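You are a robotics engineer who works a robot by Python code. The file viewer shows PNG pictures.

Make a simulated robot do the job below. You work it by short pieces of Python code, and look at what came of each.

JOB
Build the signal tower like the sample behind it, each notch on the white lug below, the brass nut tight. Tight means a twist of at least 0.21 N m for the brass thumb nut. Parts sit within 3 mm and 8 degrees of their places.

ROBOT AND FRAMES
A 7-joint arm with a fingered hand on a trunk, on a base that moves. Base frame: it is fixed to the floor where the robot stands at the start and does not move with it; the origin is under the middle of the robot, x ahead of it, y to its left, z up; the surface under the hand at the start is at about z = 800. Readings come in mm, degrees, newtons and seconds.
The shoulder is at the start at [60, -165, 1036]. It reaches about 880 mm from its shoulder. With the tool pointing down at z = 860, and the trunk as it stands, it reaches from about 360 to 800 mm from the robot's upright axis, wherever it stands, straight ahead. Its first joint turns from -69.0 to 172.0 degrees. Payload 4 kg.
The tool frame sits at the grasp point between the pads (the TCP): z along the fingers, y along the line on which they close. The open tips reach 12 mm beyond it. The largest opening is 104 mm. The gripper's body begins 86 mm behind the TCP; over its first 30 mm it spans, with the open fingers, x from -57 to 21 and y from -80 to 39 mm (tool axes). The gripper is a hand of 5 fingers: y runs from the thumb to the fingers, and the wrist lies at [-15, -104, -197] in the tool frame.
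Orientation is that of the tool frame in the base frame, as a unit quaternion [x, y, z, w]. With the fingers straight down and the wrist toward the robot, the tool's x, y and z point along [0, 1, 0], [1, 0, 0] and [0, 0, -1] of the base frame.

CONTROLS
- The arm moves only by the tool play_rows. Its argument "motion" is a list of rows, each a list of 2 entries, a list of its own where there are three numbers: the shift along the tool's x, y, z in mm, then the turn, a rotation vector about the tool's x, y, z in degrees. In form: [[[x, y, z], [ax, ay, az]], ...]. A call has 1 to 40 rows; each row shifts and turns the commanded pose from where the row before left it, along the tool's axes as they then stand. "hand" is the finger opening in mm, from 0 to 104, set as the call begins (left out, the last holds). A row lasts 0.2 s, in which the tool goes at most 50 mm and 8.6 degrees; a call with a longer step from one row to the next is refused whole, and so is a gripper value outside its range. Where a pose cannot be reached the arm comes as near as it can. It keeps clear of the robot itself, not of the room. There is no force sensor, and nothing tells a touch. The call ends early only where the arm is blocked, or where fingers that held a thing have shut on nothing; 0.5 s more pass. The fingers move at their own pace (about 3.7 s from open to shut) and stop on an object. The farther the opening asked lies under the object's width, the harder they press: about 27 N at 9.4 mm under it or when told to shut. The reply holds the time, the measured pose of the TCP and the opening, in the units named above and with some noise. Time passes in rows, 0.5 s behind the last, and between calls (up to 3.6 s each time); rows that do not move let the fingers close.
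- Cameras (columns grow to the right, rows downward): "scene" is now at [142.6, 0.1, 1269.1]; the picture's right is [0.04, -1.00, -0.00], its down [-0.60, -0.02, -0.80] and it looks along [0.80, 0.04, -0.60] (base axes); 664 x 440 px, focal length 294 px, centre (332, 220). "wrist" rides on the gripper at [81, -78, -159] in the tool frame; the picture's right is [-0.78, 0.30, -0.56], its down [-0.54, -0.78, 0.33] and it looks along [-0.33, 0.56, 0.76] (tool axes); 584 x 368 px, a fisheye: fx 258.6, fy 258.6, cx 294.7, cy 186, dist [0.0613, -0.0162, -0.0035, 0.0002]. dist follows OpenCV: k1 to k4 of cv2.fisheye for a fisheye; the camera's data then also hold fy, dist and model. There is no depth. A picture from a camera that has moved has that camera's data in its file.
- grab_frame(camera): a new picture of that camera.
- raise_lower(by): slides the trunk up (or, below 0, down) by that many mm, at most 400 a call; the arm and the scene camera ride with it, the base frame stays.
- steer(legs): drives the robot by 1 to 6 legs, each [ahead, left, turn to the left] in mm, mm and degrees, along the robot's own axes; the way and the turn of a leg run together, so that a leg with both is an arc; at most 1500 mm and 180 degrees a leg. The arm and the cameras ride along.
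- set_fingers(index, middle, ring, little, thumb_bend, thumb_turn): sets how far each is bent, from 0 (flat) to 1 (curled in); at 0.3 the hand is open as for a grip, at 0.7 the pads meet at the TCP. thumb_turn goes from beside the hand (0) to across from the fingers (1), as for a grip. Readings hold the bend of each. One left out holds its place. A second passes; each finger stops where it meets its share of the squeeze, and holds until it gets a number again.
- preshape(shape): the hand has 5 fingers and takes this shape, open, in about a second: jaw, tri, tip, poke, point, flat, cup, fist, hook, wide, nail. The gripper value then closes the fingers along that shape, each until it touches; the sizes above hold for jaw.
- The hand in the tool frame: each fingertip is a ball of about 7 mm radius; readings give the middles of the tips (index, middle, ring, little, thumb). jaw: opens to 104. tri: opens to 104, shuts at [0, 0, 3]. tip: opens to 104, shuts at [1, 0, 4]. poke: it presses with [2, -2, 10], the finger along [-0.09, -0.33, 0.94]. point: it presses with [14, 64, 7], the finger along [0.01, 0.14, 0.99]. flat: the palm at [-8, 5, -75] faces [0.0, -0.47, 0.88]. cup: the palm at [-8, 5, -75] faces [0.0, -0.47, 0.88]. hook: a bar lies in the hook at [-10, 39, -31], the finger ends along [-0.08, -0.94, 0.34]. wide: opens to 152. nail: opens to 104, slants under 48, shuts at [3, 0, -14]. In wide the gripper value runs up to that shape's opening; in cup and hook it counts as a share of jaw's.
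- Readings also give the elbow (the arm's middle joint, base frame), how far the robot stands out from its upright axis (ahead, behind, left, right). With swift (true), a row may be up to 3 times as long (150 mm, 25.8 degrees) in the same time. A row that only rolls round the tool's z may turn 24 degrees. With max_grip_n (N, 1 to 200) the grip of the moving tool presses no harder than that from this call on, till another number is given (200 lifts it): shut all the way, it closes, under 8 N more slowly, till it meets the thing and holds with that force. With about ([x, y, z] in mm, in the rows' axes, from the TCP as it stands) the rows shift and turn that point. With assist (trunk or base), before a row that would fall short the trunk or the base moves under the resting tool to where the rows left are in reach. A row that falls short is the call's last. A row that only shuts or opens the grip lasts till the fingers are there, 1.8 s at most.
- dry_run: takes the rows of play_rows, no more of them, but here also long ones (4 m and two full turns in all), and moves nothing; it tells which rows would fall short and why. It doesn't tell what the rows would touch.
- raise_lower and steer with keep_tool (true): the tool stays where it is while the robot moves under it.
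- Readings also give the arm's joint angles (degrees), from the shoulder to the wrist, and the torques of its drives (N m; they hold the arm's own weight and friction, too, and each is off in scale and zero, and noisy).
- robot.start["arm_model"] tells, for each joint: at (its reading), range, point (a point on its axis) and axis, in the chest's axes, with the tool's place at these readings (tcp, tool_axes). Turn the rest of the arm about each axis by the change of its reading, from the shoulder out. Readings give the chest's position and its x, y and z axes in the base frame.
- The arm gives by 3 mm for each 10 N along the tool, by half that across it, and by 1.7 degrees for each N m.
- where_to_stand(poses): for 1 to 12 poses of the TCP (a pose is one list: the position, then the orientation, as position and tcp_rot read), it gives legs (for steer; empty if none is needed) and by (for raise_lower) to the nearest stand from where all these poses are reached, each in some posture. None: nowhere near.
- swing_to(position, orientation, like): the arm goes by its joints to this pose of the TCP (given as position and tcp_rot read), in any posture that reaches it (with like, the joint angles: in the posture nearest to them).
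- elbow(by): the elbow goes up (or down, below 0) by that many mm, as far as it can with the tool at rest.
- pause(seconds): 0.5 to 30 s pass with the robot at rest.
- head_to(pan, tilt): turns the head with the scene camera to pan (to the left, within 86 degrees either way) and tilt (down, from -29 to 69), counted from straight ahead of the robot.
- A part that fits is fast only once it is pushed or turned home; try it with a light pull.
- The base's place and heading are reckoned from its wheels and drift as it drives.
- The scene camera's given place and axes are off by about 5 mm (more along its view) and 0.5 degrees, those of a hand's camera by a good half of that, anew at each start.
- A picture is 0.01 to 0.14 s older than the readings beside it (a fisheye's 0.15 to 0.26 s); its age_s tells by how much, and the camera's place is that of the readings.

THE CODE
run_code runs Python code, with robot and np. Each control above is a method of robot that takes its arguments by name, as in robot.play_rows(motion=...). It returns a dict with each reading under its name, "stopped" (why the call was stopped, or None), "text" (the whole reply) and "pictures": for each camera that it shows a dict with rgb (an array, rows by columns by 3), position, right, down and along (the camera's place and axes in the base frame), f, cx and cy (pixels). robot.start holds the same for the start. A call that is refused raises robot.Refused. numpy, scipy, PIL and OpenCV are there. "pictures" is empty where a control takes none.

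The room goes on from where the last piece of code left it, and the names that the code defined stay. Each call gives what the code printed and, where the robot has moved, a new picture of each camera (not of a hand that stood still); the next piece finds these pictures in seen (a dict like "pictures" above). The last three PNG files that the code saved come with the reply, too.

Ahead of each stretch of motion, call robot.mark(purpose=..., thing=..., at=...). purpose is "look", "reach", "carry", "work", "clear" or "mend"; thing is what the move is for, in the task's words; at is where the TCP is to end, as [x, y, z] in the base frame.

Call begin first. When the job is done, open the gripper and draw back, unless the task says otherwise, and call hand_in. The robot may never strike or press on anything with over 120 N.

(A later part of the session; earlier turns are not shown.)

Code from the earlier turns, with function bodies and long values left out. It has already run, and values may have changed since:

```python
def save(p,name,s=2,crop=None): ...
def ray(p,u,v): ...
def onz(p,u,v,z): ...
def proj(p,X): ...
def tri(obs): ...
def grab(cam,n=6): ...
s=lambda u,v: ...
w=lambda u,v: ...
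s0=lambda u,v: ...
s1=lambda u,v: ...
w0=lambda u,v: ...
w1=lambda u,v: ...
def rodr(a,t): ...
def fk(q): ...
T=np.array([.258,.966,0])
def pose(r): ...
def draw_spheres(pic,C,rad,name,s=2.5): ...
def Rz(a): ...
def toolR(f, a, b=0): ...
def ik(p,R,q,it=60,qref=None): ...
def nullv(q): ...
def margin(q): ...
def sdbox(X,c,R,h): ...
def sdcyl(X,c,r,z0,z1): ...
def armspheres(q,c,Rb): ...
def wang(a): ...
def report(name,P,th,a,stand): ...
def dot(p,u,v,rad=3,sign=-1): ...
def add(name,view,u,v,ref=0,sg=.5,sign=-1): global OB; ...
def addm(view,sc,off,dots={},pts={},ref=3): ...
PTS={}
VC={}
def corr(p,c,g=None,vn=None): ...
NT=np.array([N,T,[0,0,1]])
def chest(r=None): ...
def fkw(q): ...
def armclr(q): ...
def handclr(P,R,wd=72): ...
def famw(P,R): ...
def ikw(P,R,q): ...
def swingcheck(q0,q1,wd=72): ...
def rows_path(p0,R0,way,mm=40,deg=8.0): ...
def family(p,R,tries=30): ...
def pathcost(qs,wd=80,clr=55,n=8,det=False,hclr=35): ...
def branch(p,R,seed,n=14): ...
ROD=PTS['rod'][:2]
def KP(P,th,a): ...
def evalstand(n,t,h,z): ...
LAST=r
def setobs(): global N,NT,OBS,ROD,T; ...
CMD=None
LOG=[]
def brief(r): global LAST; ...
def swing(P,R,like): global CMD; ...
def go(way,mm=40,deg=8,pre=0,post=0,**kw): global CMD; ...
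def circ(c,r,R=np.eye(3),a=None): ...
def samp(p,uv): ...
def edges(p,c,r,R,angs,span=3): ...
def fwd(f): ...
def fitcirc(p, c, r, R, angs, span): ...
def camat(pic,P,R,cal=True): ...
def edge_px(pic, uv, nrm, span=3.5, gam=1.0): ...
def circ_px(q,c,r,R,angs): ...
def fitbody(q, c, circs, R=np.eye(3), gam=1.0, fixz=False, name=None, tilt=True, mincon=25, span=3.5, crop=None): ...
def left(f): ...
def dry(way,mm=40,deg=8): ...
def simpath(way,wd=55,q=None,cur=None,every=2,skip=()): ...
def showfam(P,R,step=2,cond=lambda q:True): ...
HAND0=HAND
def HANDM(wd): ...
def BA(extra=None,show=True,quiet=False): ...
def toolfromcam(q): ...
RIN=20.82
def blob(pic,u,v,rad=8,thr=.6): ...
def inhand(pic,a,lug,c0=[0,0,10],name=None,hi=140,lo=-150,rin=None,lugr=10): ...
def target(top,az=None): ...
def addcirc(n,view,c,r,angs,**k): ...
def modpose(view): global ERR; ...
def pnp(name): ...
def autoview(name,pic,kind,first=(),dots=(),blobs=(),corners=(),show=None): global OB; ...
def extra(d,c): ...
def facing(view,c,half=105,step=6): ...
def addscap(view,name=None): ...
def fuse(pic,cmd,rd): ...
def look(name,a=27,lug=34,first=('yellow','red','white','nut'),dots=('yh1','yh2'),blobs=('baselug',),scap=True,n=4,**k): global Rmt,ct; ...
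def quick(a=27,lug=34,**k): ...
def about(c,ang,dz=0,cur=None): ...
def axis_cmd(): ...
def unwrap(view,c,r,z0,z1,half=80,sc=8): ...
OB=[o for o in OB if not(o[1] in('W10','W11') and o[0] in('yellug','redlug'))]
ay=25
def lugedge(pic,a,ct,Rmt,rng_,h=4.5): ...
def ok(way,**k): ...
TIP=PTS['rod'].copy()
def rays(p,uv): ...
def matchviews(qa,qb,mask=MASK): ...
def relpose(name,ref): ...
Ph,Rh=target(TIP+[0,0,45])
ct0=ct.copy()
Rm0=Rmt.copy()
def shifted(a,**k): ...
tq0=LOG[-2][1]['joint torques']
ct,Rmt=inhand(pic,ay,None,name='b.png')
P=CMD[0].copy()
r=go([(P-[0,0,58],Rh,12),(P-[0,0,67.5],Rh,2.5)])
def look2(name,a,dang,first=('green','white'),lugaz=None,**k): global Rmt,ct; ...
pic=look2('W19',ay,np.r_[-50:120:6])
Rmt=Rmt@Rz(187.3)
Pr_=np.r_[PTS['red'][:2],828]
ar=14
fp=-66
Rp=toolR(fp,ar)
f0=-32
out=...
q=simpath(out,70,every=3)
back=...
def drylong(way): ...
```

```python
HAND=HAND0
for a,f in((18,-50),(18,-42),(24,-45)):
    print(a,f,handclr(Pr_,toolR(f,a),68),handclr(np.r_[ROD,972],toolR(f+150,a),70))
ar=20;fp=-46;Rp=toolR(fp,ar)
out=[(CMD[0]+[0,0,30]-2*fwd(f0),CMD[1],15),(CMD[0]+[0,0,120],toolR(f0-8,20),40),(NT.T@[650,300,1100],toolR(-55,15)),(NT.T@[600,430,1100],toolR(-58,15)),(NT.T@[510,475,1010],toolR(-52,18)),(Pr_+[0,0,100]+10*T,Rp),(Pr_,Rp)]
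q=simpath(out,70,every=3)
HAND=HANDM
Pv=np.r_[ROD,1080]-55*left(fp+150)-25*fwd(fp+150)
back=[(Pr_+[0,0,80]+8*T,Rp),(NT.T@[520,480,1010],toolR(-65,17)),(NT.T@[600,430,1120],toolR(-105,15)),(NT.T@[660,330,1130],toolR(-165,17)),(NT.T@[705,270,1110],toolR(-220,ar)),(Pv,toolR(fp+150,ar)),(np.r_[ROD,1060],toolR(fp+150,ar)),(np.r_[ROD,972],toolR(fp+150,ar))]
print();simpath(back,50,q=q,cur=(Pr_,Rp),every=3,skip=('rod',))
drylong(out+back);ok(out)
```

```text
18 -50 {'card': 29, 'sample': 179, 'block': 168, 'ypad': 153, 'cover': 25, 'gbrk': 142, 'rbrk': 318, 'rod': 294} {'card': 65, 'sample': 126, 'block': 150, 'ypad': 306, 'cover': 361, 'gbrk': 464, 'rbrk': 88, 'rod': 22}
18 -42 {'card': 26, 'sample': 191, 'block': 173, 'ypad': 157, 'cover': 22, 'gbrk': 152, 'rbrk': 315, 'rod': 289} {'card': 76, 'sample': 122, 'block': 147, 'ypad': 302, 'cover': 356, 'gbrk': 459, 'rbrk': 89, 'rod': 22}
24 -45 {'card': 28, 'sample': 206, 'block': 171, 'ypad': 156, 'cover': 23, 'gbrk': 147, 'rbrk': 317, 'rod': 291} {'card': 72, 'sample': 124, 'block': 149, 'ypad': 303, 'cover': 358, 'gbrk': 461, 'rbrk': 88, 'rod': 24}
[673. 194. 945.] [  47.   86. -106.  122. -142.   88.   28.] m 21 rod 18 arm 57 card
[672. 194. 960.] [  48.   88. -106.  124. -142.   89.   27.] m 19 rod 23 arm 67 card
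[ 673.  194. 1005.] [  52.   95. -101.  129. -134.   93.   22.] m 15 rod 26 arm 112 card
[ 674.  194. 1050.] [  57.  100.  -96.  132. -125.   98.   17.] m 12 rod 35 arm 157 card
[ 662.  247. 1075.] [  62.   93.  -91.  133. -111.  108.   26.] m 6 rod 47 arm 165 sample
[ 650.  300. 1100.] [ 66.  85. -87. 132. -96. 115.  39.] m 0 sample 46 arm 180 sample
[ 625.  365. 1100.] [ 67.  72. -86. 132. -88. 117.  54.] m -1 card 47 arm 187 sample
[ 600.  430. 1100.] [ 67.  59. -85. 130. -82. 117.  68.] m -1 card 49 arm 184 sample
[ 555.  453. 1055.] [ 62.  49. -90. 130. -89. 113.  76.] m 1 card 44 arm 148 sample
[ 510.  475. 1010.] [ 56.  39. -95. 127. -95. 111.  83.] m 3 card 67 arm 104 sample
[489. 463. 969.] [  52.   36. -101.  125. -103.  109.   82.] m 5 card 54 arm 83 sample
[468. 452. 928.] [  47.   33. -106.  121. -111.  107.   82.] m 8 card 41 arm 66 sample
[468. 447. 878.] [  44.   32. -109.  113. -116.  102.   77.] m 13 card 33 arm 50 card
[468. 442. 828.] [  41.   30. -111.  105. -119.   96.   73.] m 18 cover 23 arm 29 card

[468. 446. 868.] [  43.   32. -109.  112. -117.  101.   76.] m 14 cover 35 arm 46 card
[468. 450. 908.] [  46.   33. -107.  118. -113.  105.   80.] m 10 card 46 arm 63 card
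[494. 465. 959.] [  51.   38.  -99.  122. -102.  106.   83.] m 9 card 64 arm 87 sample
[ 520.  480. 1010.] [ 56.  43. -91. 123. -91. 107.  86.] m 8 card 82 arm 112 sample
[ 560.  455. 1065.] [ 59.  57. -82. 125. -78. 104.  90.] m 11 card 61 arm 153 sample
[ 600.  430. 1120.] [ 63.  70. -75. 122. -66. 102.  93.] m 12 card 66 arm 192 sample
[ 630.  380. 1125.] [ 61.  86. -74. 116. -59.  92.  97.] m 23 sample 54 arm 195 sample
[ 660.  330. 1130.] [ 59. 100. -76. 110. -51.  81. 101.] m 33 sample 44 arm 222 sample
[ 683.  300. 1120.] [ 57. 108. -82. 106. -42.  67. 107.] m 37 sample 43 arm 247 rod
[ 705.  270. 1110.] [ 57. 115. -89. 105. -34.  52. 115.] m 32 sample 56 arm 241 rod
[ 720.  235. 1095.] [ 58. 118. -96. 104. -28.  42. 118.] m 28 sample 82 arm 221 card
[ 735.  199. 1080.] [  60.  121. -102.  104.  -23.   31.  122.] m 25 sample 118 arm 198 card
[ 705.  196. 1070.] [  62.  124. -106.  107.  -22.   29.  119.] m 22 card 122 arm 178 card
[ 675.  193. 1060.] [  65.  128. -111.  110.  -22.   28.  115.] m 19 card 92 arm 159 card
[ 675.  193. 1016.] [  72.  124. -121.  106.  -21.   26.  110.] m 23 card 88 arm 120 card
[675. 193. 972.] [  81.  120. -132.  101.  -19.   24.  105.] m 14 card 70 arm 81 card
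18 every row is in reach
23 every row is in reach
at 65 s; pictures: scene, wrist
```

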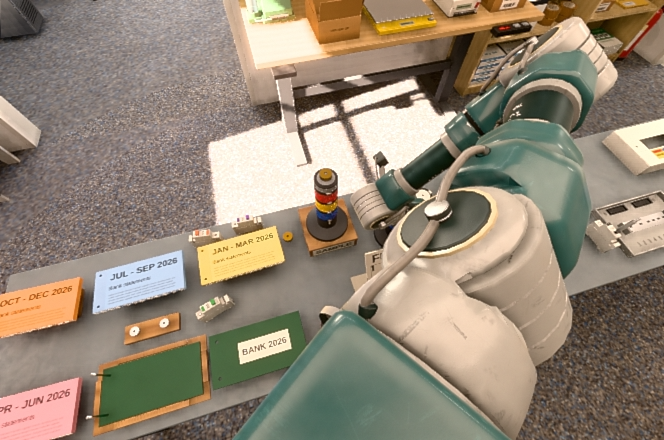

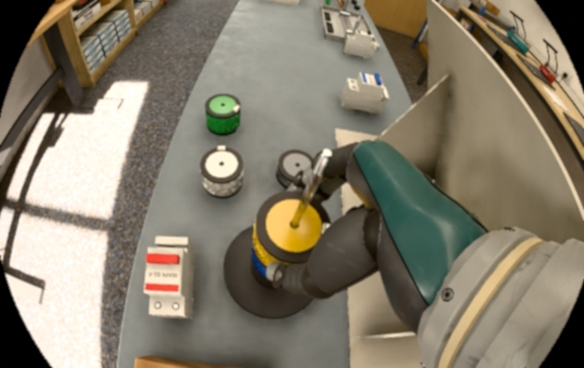

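```python
HAND=HAND0
robot.mark(purpose="clear",thing="yellow module",at=out[1][0].tolist())
r=go([],pre=1,hand=68)
robot.mark(purpose="reach",thing="red module",at=Pr_.tolist())
r=go(out[:-1])
W20=fuse(grab('wrist',4),CMD,LAST);save(W20,'a.png',3)
autoview('W20',W20,'w',['red'],[],['redlug'],['foot','blkNR','blkNL'],'b.png')
Pt,Rt=toolfromcam(VC['W20']);print(Pt-CMD[0])
o=[o for o in OB if o[:2]==('redlug','W20')][0]
for h in(2,4): d=onz(VC['W20'],o[2],o[3],PTS['red'][2]+h)-PTS['red'];print(np.degrees(np.arctan2(d[1],d[0])),np.hypot(*d[:2]))
simpath([(Pr_,Rp)],68,every=2)
```

```text
t 66.5 stopped None pos [702.    1.1 929.7] err [ 0.9  2.1 -0.5] rot err [0.17, -0.06, 0.32] w 68.8
  q [  45.9   84.5 -107.1  120.1 -143.3   86.6   29.6] m 20 arm 46 card tips [[7.9, 40.7, 4.4], [-9.4, 40.9, 3.6], [0.0, -43.9, 3.2]] tq [5.16, 9.42, 2.31, 1.36, -0.2, 0.9, 0.15] chest [362.8, 382.4, 1386.7]
t 71.0 stopped None pos [574.5 304.3 926.4] err [-0.1  0.2 -1.6] rot err [0.18, 0.16, 0.0] w 68.8
  q [  60.    28.8 -120.5  121.9 -104.1   94.6   86.1] m 20 arm 95 sample tips [[7.9, 40.7, 4.4], [-9.4, 40.9, 3.6], [0.0, -43.9, 3.2]] tq [12.21, 0.92, 3.14, 3.34, 0.59, 0.39, 0.08] chest [364.0, 386.1, 1386.0]
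W20 {'red': [0.1, -0.1], 'redlug': [-0.0, 0.5], 'foot': [-0.5, -0.6], 'blkNR': [-0.5, -2.5], 'blkNL': [-0.2, 1.0]}
[1.5 0.8 0.8]
3.341745562577112 24.321669932887293
4.145435178534064 24.748090484493876
[468. 448. 895.] [  57.   28. -122.  117. -107.   92.   83.] m 23 card 36 arm 84 sample
[468. 445. 861.] [  54.   27. -124.  111. -110.   89.   81.] m 23 card 31 arm 73 sample
[468. 442. 828.] [  52.   26. -125.  105. -112.   86.   78.] m 22 cover 24 arm 64 sample
at 71 s; pictures: scene, wrist, a.png, b.png
```

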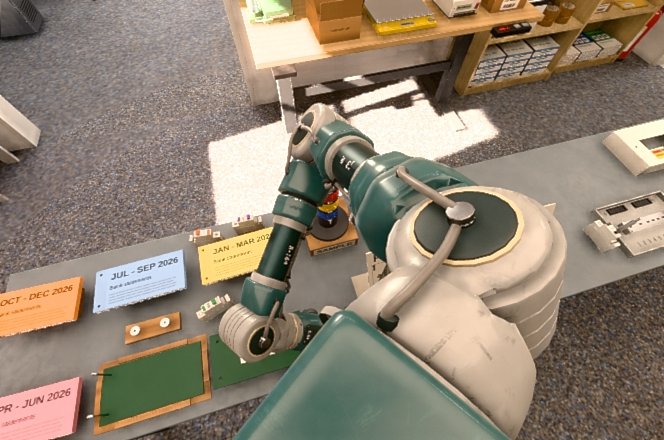

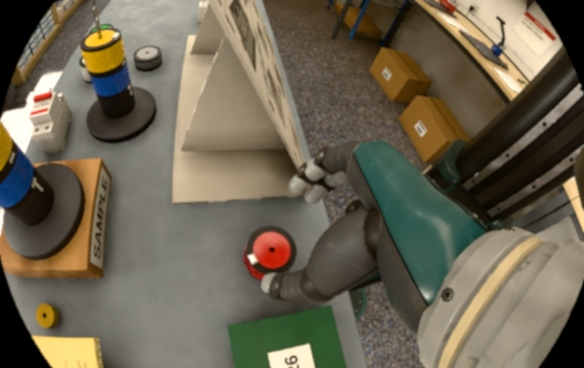

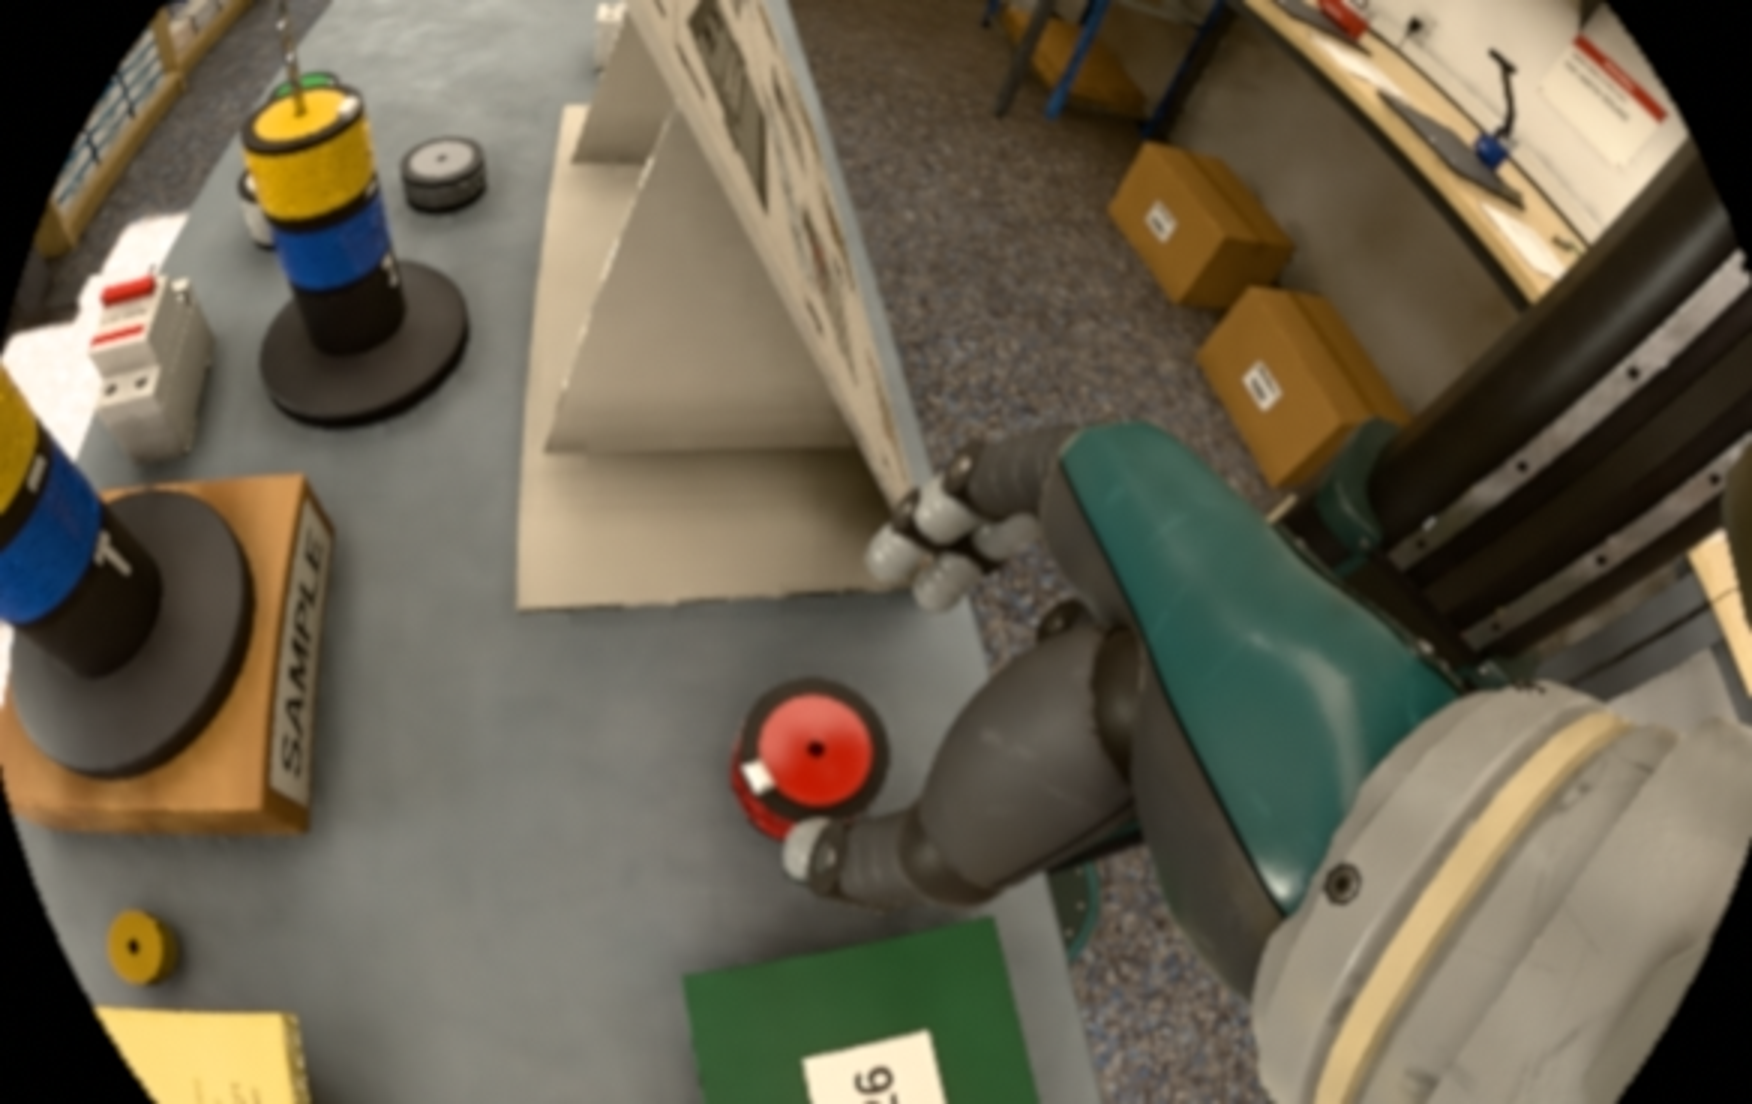

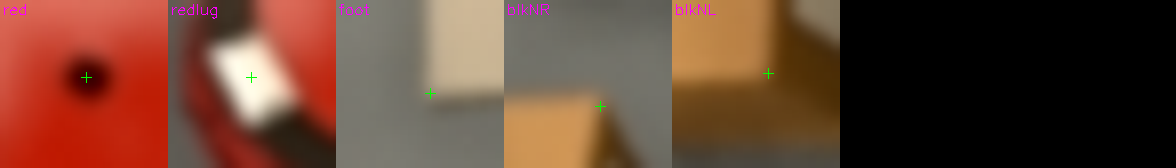

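```python
autoview('W20',W20,'w',['red','nut','cap'],[],['redlug'],['foot','lab','lab2']);OB=[o for o in OB if not(o[1]=='W20' and o[0].startswith('blk'))];pnp('W20')
Pt,Rt=toolfromcam(VC['W20']);e=Pt-CMD[0];print(e)
Pg=np.r_[PTS['red'][:2],829.5]-1.3*fwd(fp)-e*[.8,.8,0]
r=go([(Pg+[0,0,50],Rp,25),(Pg+[0,0,20],Rp,15),(Pg,Rp,10)])
pic=grab('wrist',3);ct,Rmt=inhand(pic,ar,50);c=toolR(0,ar)@ct
assert abs(c[0]-1.3)<2.2 and abs(c[1])<3
r=go([],pre=1,hand=0,max_grip_n=14)
ct,Rmt=inhand(grab('wrist',3),ar,50,name='b.png')
assert 44<r['width']<52
way=[(CMD[0]+[0,0,20],Rp,10)]+back[:-2]
assert ok(way,deg=8.55)
robot.mark(purpose="carry",thing="red module",at=[*ROD.tolist(),972])
r=go(way,deg=8.55)
W21=fuse(grab('wrist',4),CMD,LAST);save(W21,'a.png',3);ct,Rmt=inhand(W21,ar,50,name='b.png')
```

```text
W20 {'blkNR': [-0.7, -1.6], 'blkNL': [0.3, 1.9], 'red': [0.2, 0.0], 'nut': [-0.2, -0.3], 'cap': [-0.1, 0.1], 'redlug': [0.2, 0.7], 'foot': [-0.5, -0.1], 'lab': [-0.8, -0.2], 'lab2': [0.6, -0.9]}
[1.4 0.6 0.9]
t 72.7 stopped None pos [569.1 296.2 829.9] err [-0.7  1.3  0.4] rot err [0.12, 0.31, -0.03] w 68.8
  q [  51.9   25.2 -125.1  105.6 -111.1   86.    79. ] m 21 arm 64 sample tips [[7.9, 40.7, 4.4], [-9.4, 40.9, 3.6], [0.0, -43.9, 3.2]] tq [10.96, 1.13, 2.16, 3.52, 0.44, 0.52, 0.16] chest [362.6, 384.2, 1385.3]
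centre [1.53, -0.15, 9.58] axis lean deg [-0.19, 0.42]  [(62, -0.0, 0.06), (12, 0.06, 0.07)]
lug az 48.0 r 25.0
t 74.4 stopped None pos [569.4 296.2 830. ] err [-0.4  1.3  0.5] rot err [0.22, 0.27, -0.01] w 46.7
  q [  52.    25.2 -125.1  105.6 -111.1   86.    79. ] m 21 arm 65 sample tips [[9.8, 30.1, 3.7], [-9.1, 29.8, 3.5], [-0.4, -33.3, 3.1]] tq [10.51, 0.93, 2.33, 3.49, 0.52, 0.68, 0.21] chest [362.6, 384.2, 1385.3]
centre [2.04, 0.35, 11.53] axis lean deg [-0.11, 0.32]  [(62, -0.0, 0.06), (12, -0.02, 0.11)]
lug az 49.1 r 25.0
32 every row is in reach
t 82.0 stopped None pos [ 762.6   -9.8 1080.2] err [1.1 3.  0.2] rot err [0.2, -0.13, -0.01] w 45.9
  q [  79.7  124.4 -108.6  104.7  -46.4   37.2  140.5] m 22 arm 191 card tips [[9.8, 30.1, 3.7], [-9.4, 28.6, 4.3], [-0.4, -33.3, 3.1]] tq [-0.94, 3.11, 6.88, -0.53, 0.27, -0.37, 0.25] chest [361.7, 382.1, 1386.2]
centre [2.14, 0.64, 11.42] axis lean deg [-0.35, 0.17]  [(62, -0.0, 0.04), (12, 0.11, 0.09)]
lug az 48.1 r 24.2
at 82 s; pictures: scene, wrist, a.png, b.png
```

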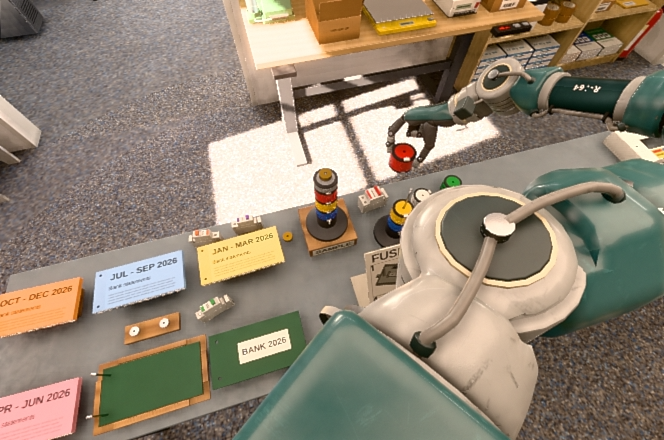

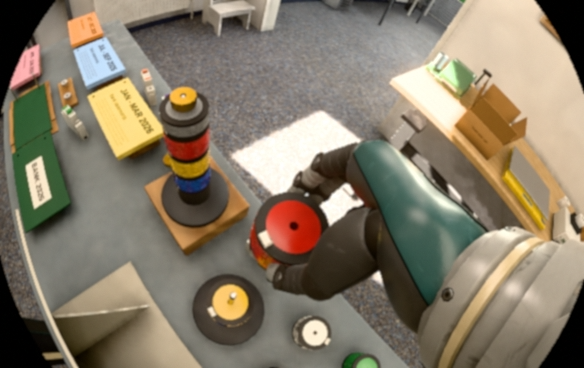

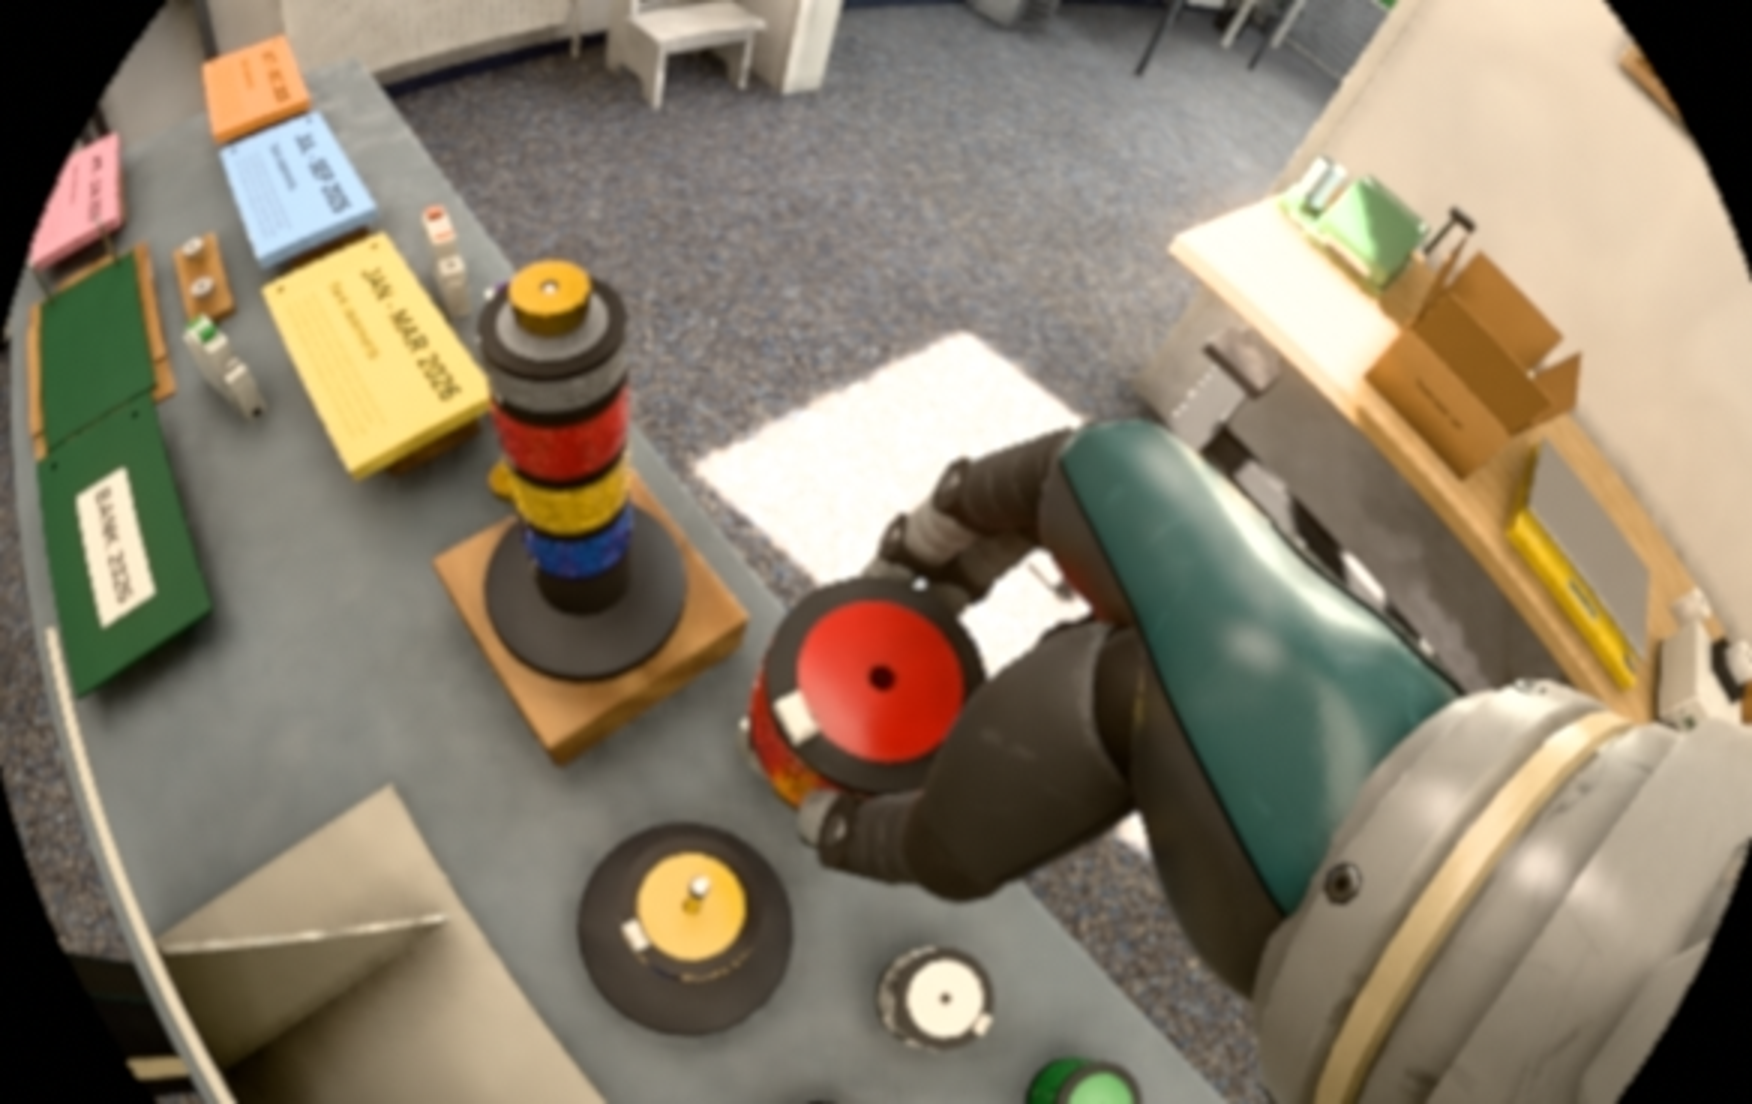

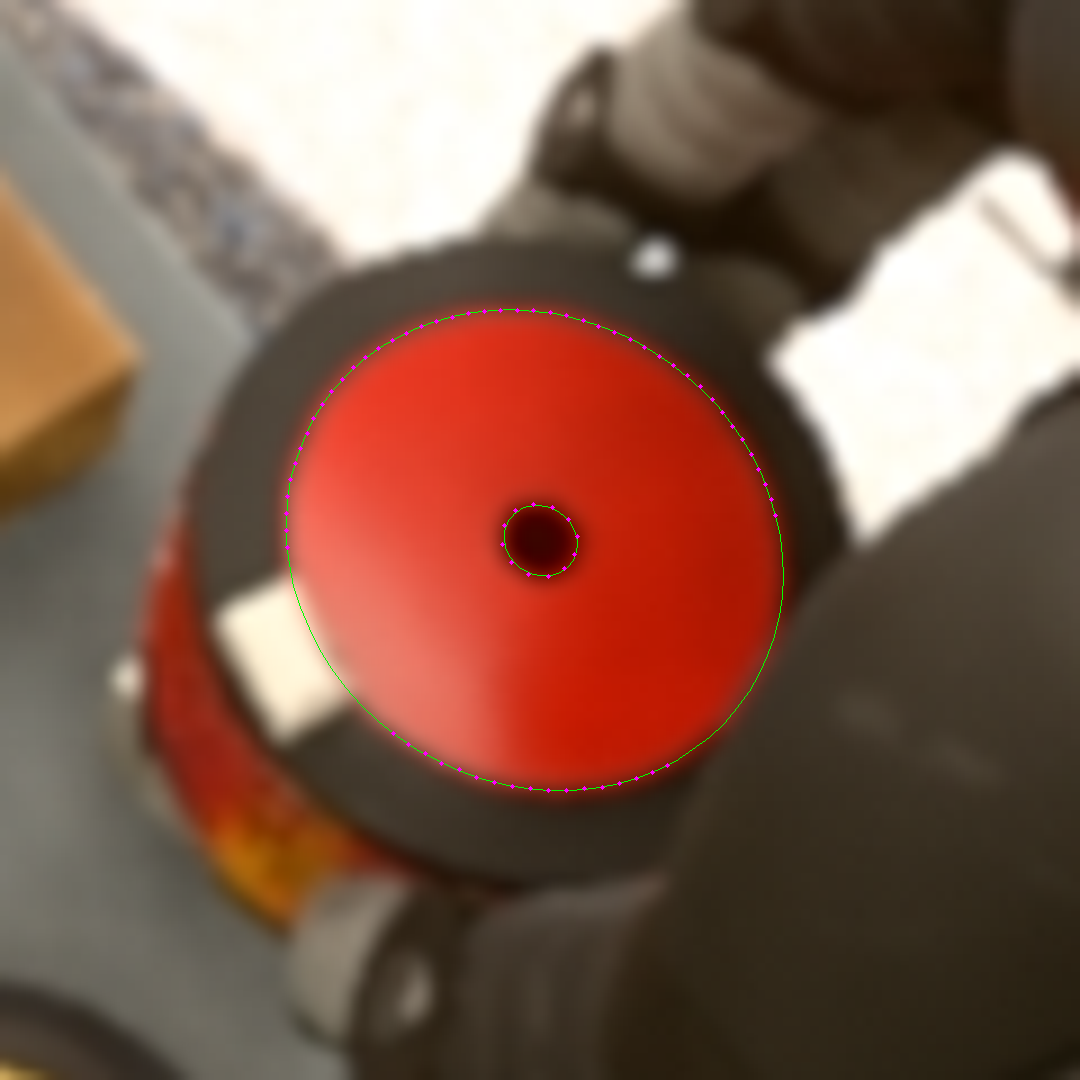

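```python
autoview('W21',W21,'w',['white'],['yh1','yh2','gh','gh2'],[],['foot','lab','lab2']);addscap('W21');addcirc('disc','W21',PTS['disc'],60,np.r_[0:360:6]);add('rod','W21',*blob(W21,700/3,886/3,4,.7),0,.25);print(pnp('W21'))
cy_,_=fitbody(VC['W21'],np.r_[ROD,943],[(0,RIN,np.r_[-175:130:6])],span=2.5)
for h in(2,4): d=onz(VC['W21'],*blob(W21,635/3,936/3,7,.65),943+h)-cy_;print('yellow lug',np.degrees(np.arctan2(d[1],d[0])),np.hypot(*d[:2]))
LUG=np.degrees(np.arctan2(d[1],d[0]));assert abs(LUG-155)<4
ct,Rmt=inhand(W21,ar,50);Rmt=Rmt@Rz(1.0);modpose('W21')
Ph,Rh=target(TIP+[0,0,47.5]);print(Ph)
r=robot.elbow(by=100);brief(r)
r=go([(Ph+[0,0,6],Rh,22),(Ph,Rh,3)],post=1)
W22=fuse(grab('wrist',4),CMD,LAST);save(W22,'a.png',3)
autoview('W22',W22,'w',['white','nut'],['yh1','yh2'],[],['foot']);addscap('W22');addcirc('disc','W22',PTS['disc'],60,np.r_[90:260:6]);pnp('W22');relpose('W22','W21')
ct,Rmt=inhand(W22,ar,50);Rmt=Rmt@Rz(1.0);modpose('W22')
```

```text
W21 {'white': [0.0, 0.1], 'yh1': [0.0, 0.2], 'yh2': [-0.3, -0.1], 'gh': [-0.1, 0.1], 'gh2': [0.2, -0.4], 'foot': [0.2, -0.1], 'lab': [0.3, 0.4], 'lab2': [-0.1, 0.6]}
centre [815.65, 161.9, 1055.43] axis lean deg [0.0, 0.0] scale -0.27 [(36, 0.0, 0.04)]
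centre [701.82, -1.72, 805.81] axis lean deg [0.0, 0.0] scale 0.91 [(60, 0.01, 0.08)]
{'white': [0.2, 0.0], 'yh1': [0.0, 0.1], 'yh2': [-0.3, -0.2], 'gh': [-0.2, 0.0], 'gh2': [0.2, -0.5], 'foot': [0.1, -0.2], 'lab': [0.2, 0.3], 'lab2': [-0.2, 0.5], 'scap': [0.0, 0.2], 'disc': [0.0, -0.0], 'rod': [-0.1, -0.0]}
centre [702.26, -1.15, 943.86] axis lean deg [-0.26, -3.01]  [(51, -0.0, 0.05)]
yellow lug 154.5893084468403 24.391341038108152
yellow lug 154.88084655636123 24.359840358981927
centre [2.14, 0.64, 11.42] axis lean deg [-0.35, 0.17]  [(62, -0.0, 0.04), (12, 0.11, 0.09)]
lug az 48.1 r 24.2
true-cmd [-0.7  0.8 -1. ] [ 0.2  0.1 -0. ] | top-tip [57.59, -8.21, 65.04] lean [-0.0, -0.54] bottom-tip [57.6, -7.82, 23.04] lug 153.0
[ 704.    -4.7 1062.5]
t 83.7 stopped None pos [ 762.9  -10.7 1079.2] err [ 1.4  2.1 -0.8] rot err [0.02, 0.01, 0.03] w 45.9
  q [ 37.1 120.3 -91.2 104.8   7.   28.6  98.4] m 26 arm 205 card tips [[9.8, 30.1, 3.7], [-9.4, 28.6, 4.3], [-0.4, -33.3, 3.1]] tq [1.96, 13.44, 4.38, -2.5, 0.2, 0.49, 0.22] chest [361.8, 381.3, 1384.9]
t 85.0 stopped None pos [ 704.9   -2.7 1063.3] err [0.9 2.  0.8] rot err [0.12, -0.01, -0.14] w 45.9
  q [  43.9  124.2 -102.7  110.2    8.6   27.8   88.4] m 22 arm 171 card tips [[9.8, 30.1, 3.7], [-9.4, 28.6, 4.3], [-0.4, -33.3, 3.1]] tq [0.0, 11.28, 4.01, -1.48, 0.25, 0.39, 0.17] chest [361.3, 381.0, 1385.0]
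W22 {'white': [0.1, 0.1], 'nut': [-0.1, -0.2], 'yh1': [0.1, -0.0], 'yh2': [-0.0, 0.1], 'foot': [-0.2, -0.3]}
centre [814.44, 160.22, 1055.43] axis lean deg [0.0, 0.0] scale -0.89 [(36, 0.01, 0.09)]
centre [702.4, -2.44, 805.81] axis lean deg [0.0, 0.0] scale 1.02 [(29, 0.01, 0.05)]
matches 86 med 0.01 lm [ 0.9  0.1  0.3 -0.5  0.3 -0.3  1.1  2.1  0.   0.1 -0.3 -0.9 -2.7  0.5] x [0.15, 0.56, 2.15, 0.1, 0.01, -0.15] sd [0.19, 0.15, 0.2, 0.02, 0.02, 0.01]
centre [2.13, 0.69, 11.52] axis lean deg [-0.69, -0.01]  [(62, 0.0, 0.04), (12, 0.08, 0.13)]
lug az 47.2 r 24.1
true-cmd [0.6 1.6 2. ] [ 0.2  0.  -0.2] | top-tip [1.25, 0.78, 50.6] lean [0.19, -0.28] bottom-tip [1.11, 0.98, 8.6] lug 153.8
at 85 s; pictures: scene, wrist, a.png
```

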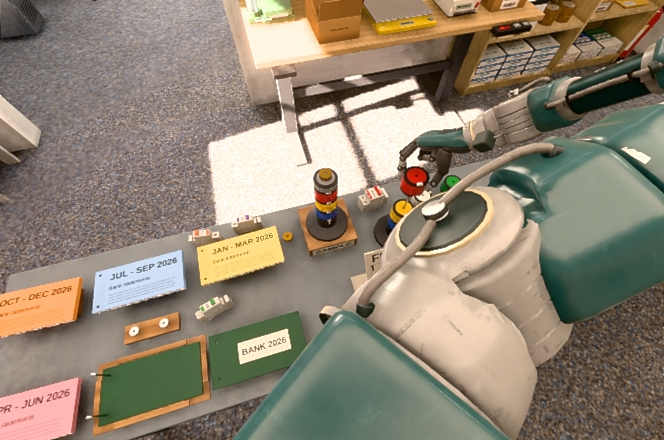

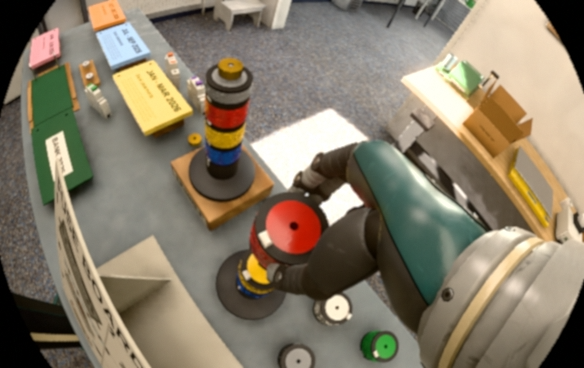

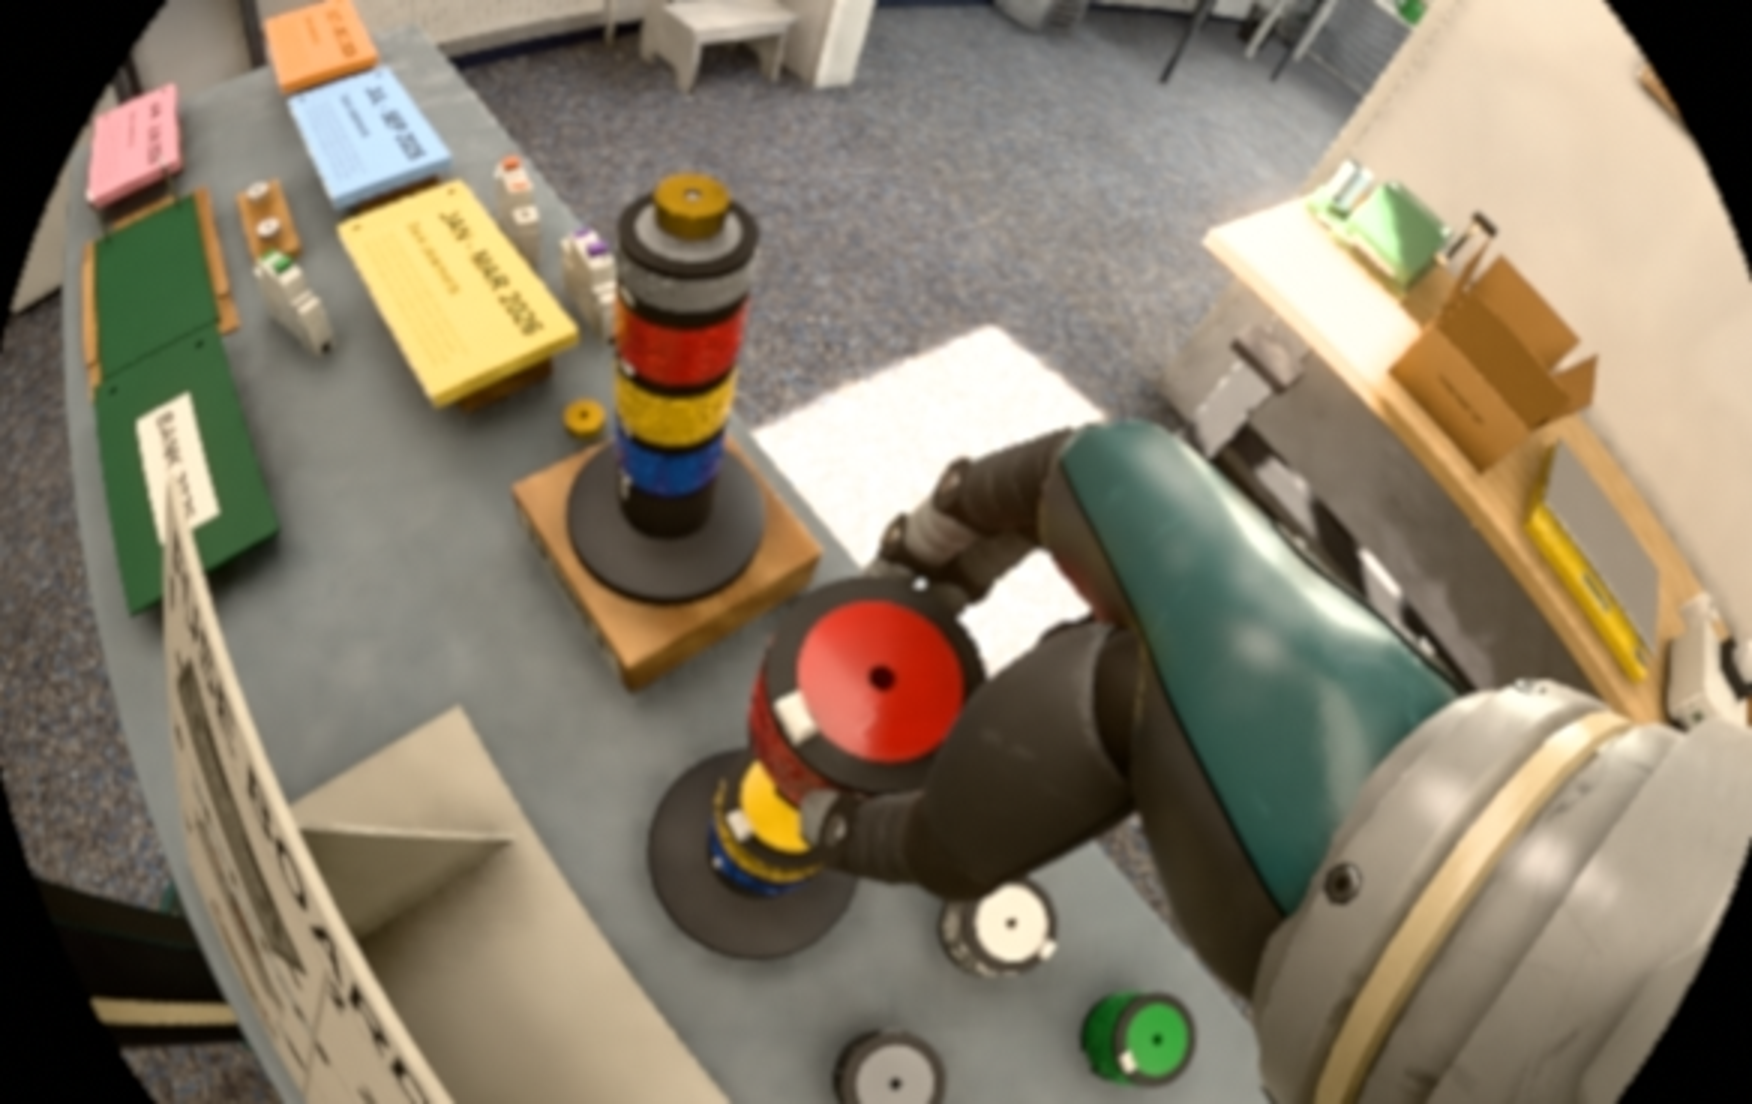

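```python
Ph,Rh=target(TIP+[0,0.2,46]);ct0=ct.copy();Rm0=Rmt.copy()
r=go([(Ph,Rh,3),(Ph-[0,0,7],Rh,2)])
tq0=LOG[-2][1]['joint torques']
def shifted(a,lug=None,**k):
    c1,R1=inhand(grab('wrist',2),a,lug,**k);d=np.linalg.norm(c1-ct0);t=np.degrees(np.arccos(np.clip(R1[:,2]@Rm0[:,2],-1,1)));print('shift %.2f tilt %.2f'%(d,t));return d>1.0 or t>1.5
if not shifted(ar,50) and abs(r['joint torques'][5]-tq0[5])<.4:
    r=go([(Ph-[0,0,13],Rh,3),(Ph-[0,0,76],Rh,9)])
pic=look2('W23',ar,np.r_[90:260:6],first=('white','nut','green','cap'),lugaz=50);addscap('W23');pnp('W23');print(modpose('W23')[0])
```

```text
t 86.7 stopped None pos [ 704.2   -3.1 1049.9] err [ 1.4  2.2 -1. ] rot err [0.03, -0.03, 0.17] w 45.7
  q [  45.4  122.5 -104.8  108.9    8.6   27.8   86.1] m 24 arm 160 card tips [[9.8, 30.1, 3.7], [-9.4, 28.6, 4.3], [1.3, -32.7, 2.9]] tq [-0.21, 10.58, 3.73, -1.46, 0.26, 0.43, 0.13] chest [361.7, 381.5, 1385.2]
centre [2.69, 0.72, 11.43] axis lean deg [-0.69, 0.18]  [(62, -0.01, 0.05), (12, 0.12, 0.06)]
lug az 46.9 r 23.9
shift 0.56 tilt 0.19
t 89.1 stopped None pos [703.4  -4.5 981.3] err [ 0.6  0.8 -0.6] rot err [-0.23, 0.03, 0.1] w 45.7
  q [  56.   113.9 -118.6  102.3   14.4   25.1   76.5] m 28 arm 102 card tips [[9.8, 30.1, 3.7], [-9.4, 28.6, 4.3], [0.2, -32.7, 2.9]] tq [0.1, 8.52, 3.39, -0.93, 0.1, 0.55, 0.2] chest [361.7, 381.3, 1385.2]
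out cap
W23 {'white': [0.1, 0.1], 'nut': [0.0, -0.0], 'green': [-0.2, -0.2]}
centre [702.06, -2.0, 805.81] axis lean deg [0.0, 0.0] scale 1.42 [(29, -0.02, 0.05)]
centre [2.38, 0.82, 11.66] axis lean deg [-0.35, 0.47]  [(62, 0.0, 0.06), (11, 0.72, 0.21)]
lug az 46.5 r 23.7
centre [815.51, 162.25, 1055.43] axis lean deg [0.0, 0.0] scale -0.47 [(36, -0.01, 0.07)]
true-cmd [ 1.7  1.2 -1.2] [0.1 0.  0.1] | top-tip [0.87, -0.06, -33.05] lean [-0.53, 0.21] bottom-tip [1.26, -0.21, -75.04] lug 153.5
[703.   -1.9 992.3]
at 89 s; pictures: scene, wrist, a.png, b.png
```

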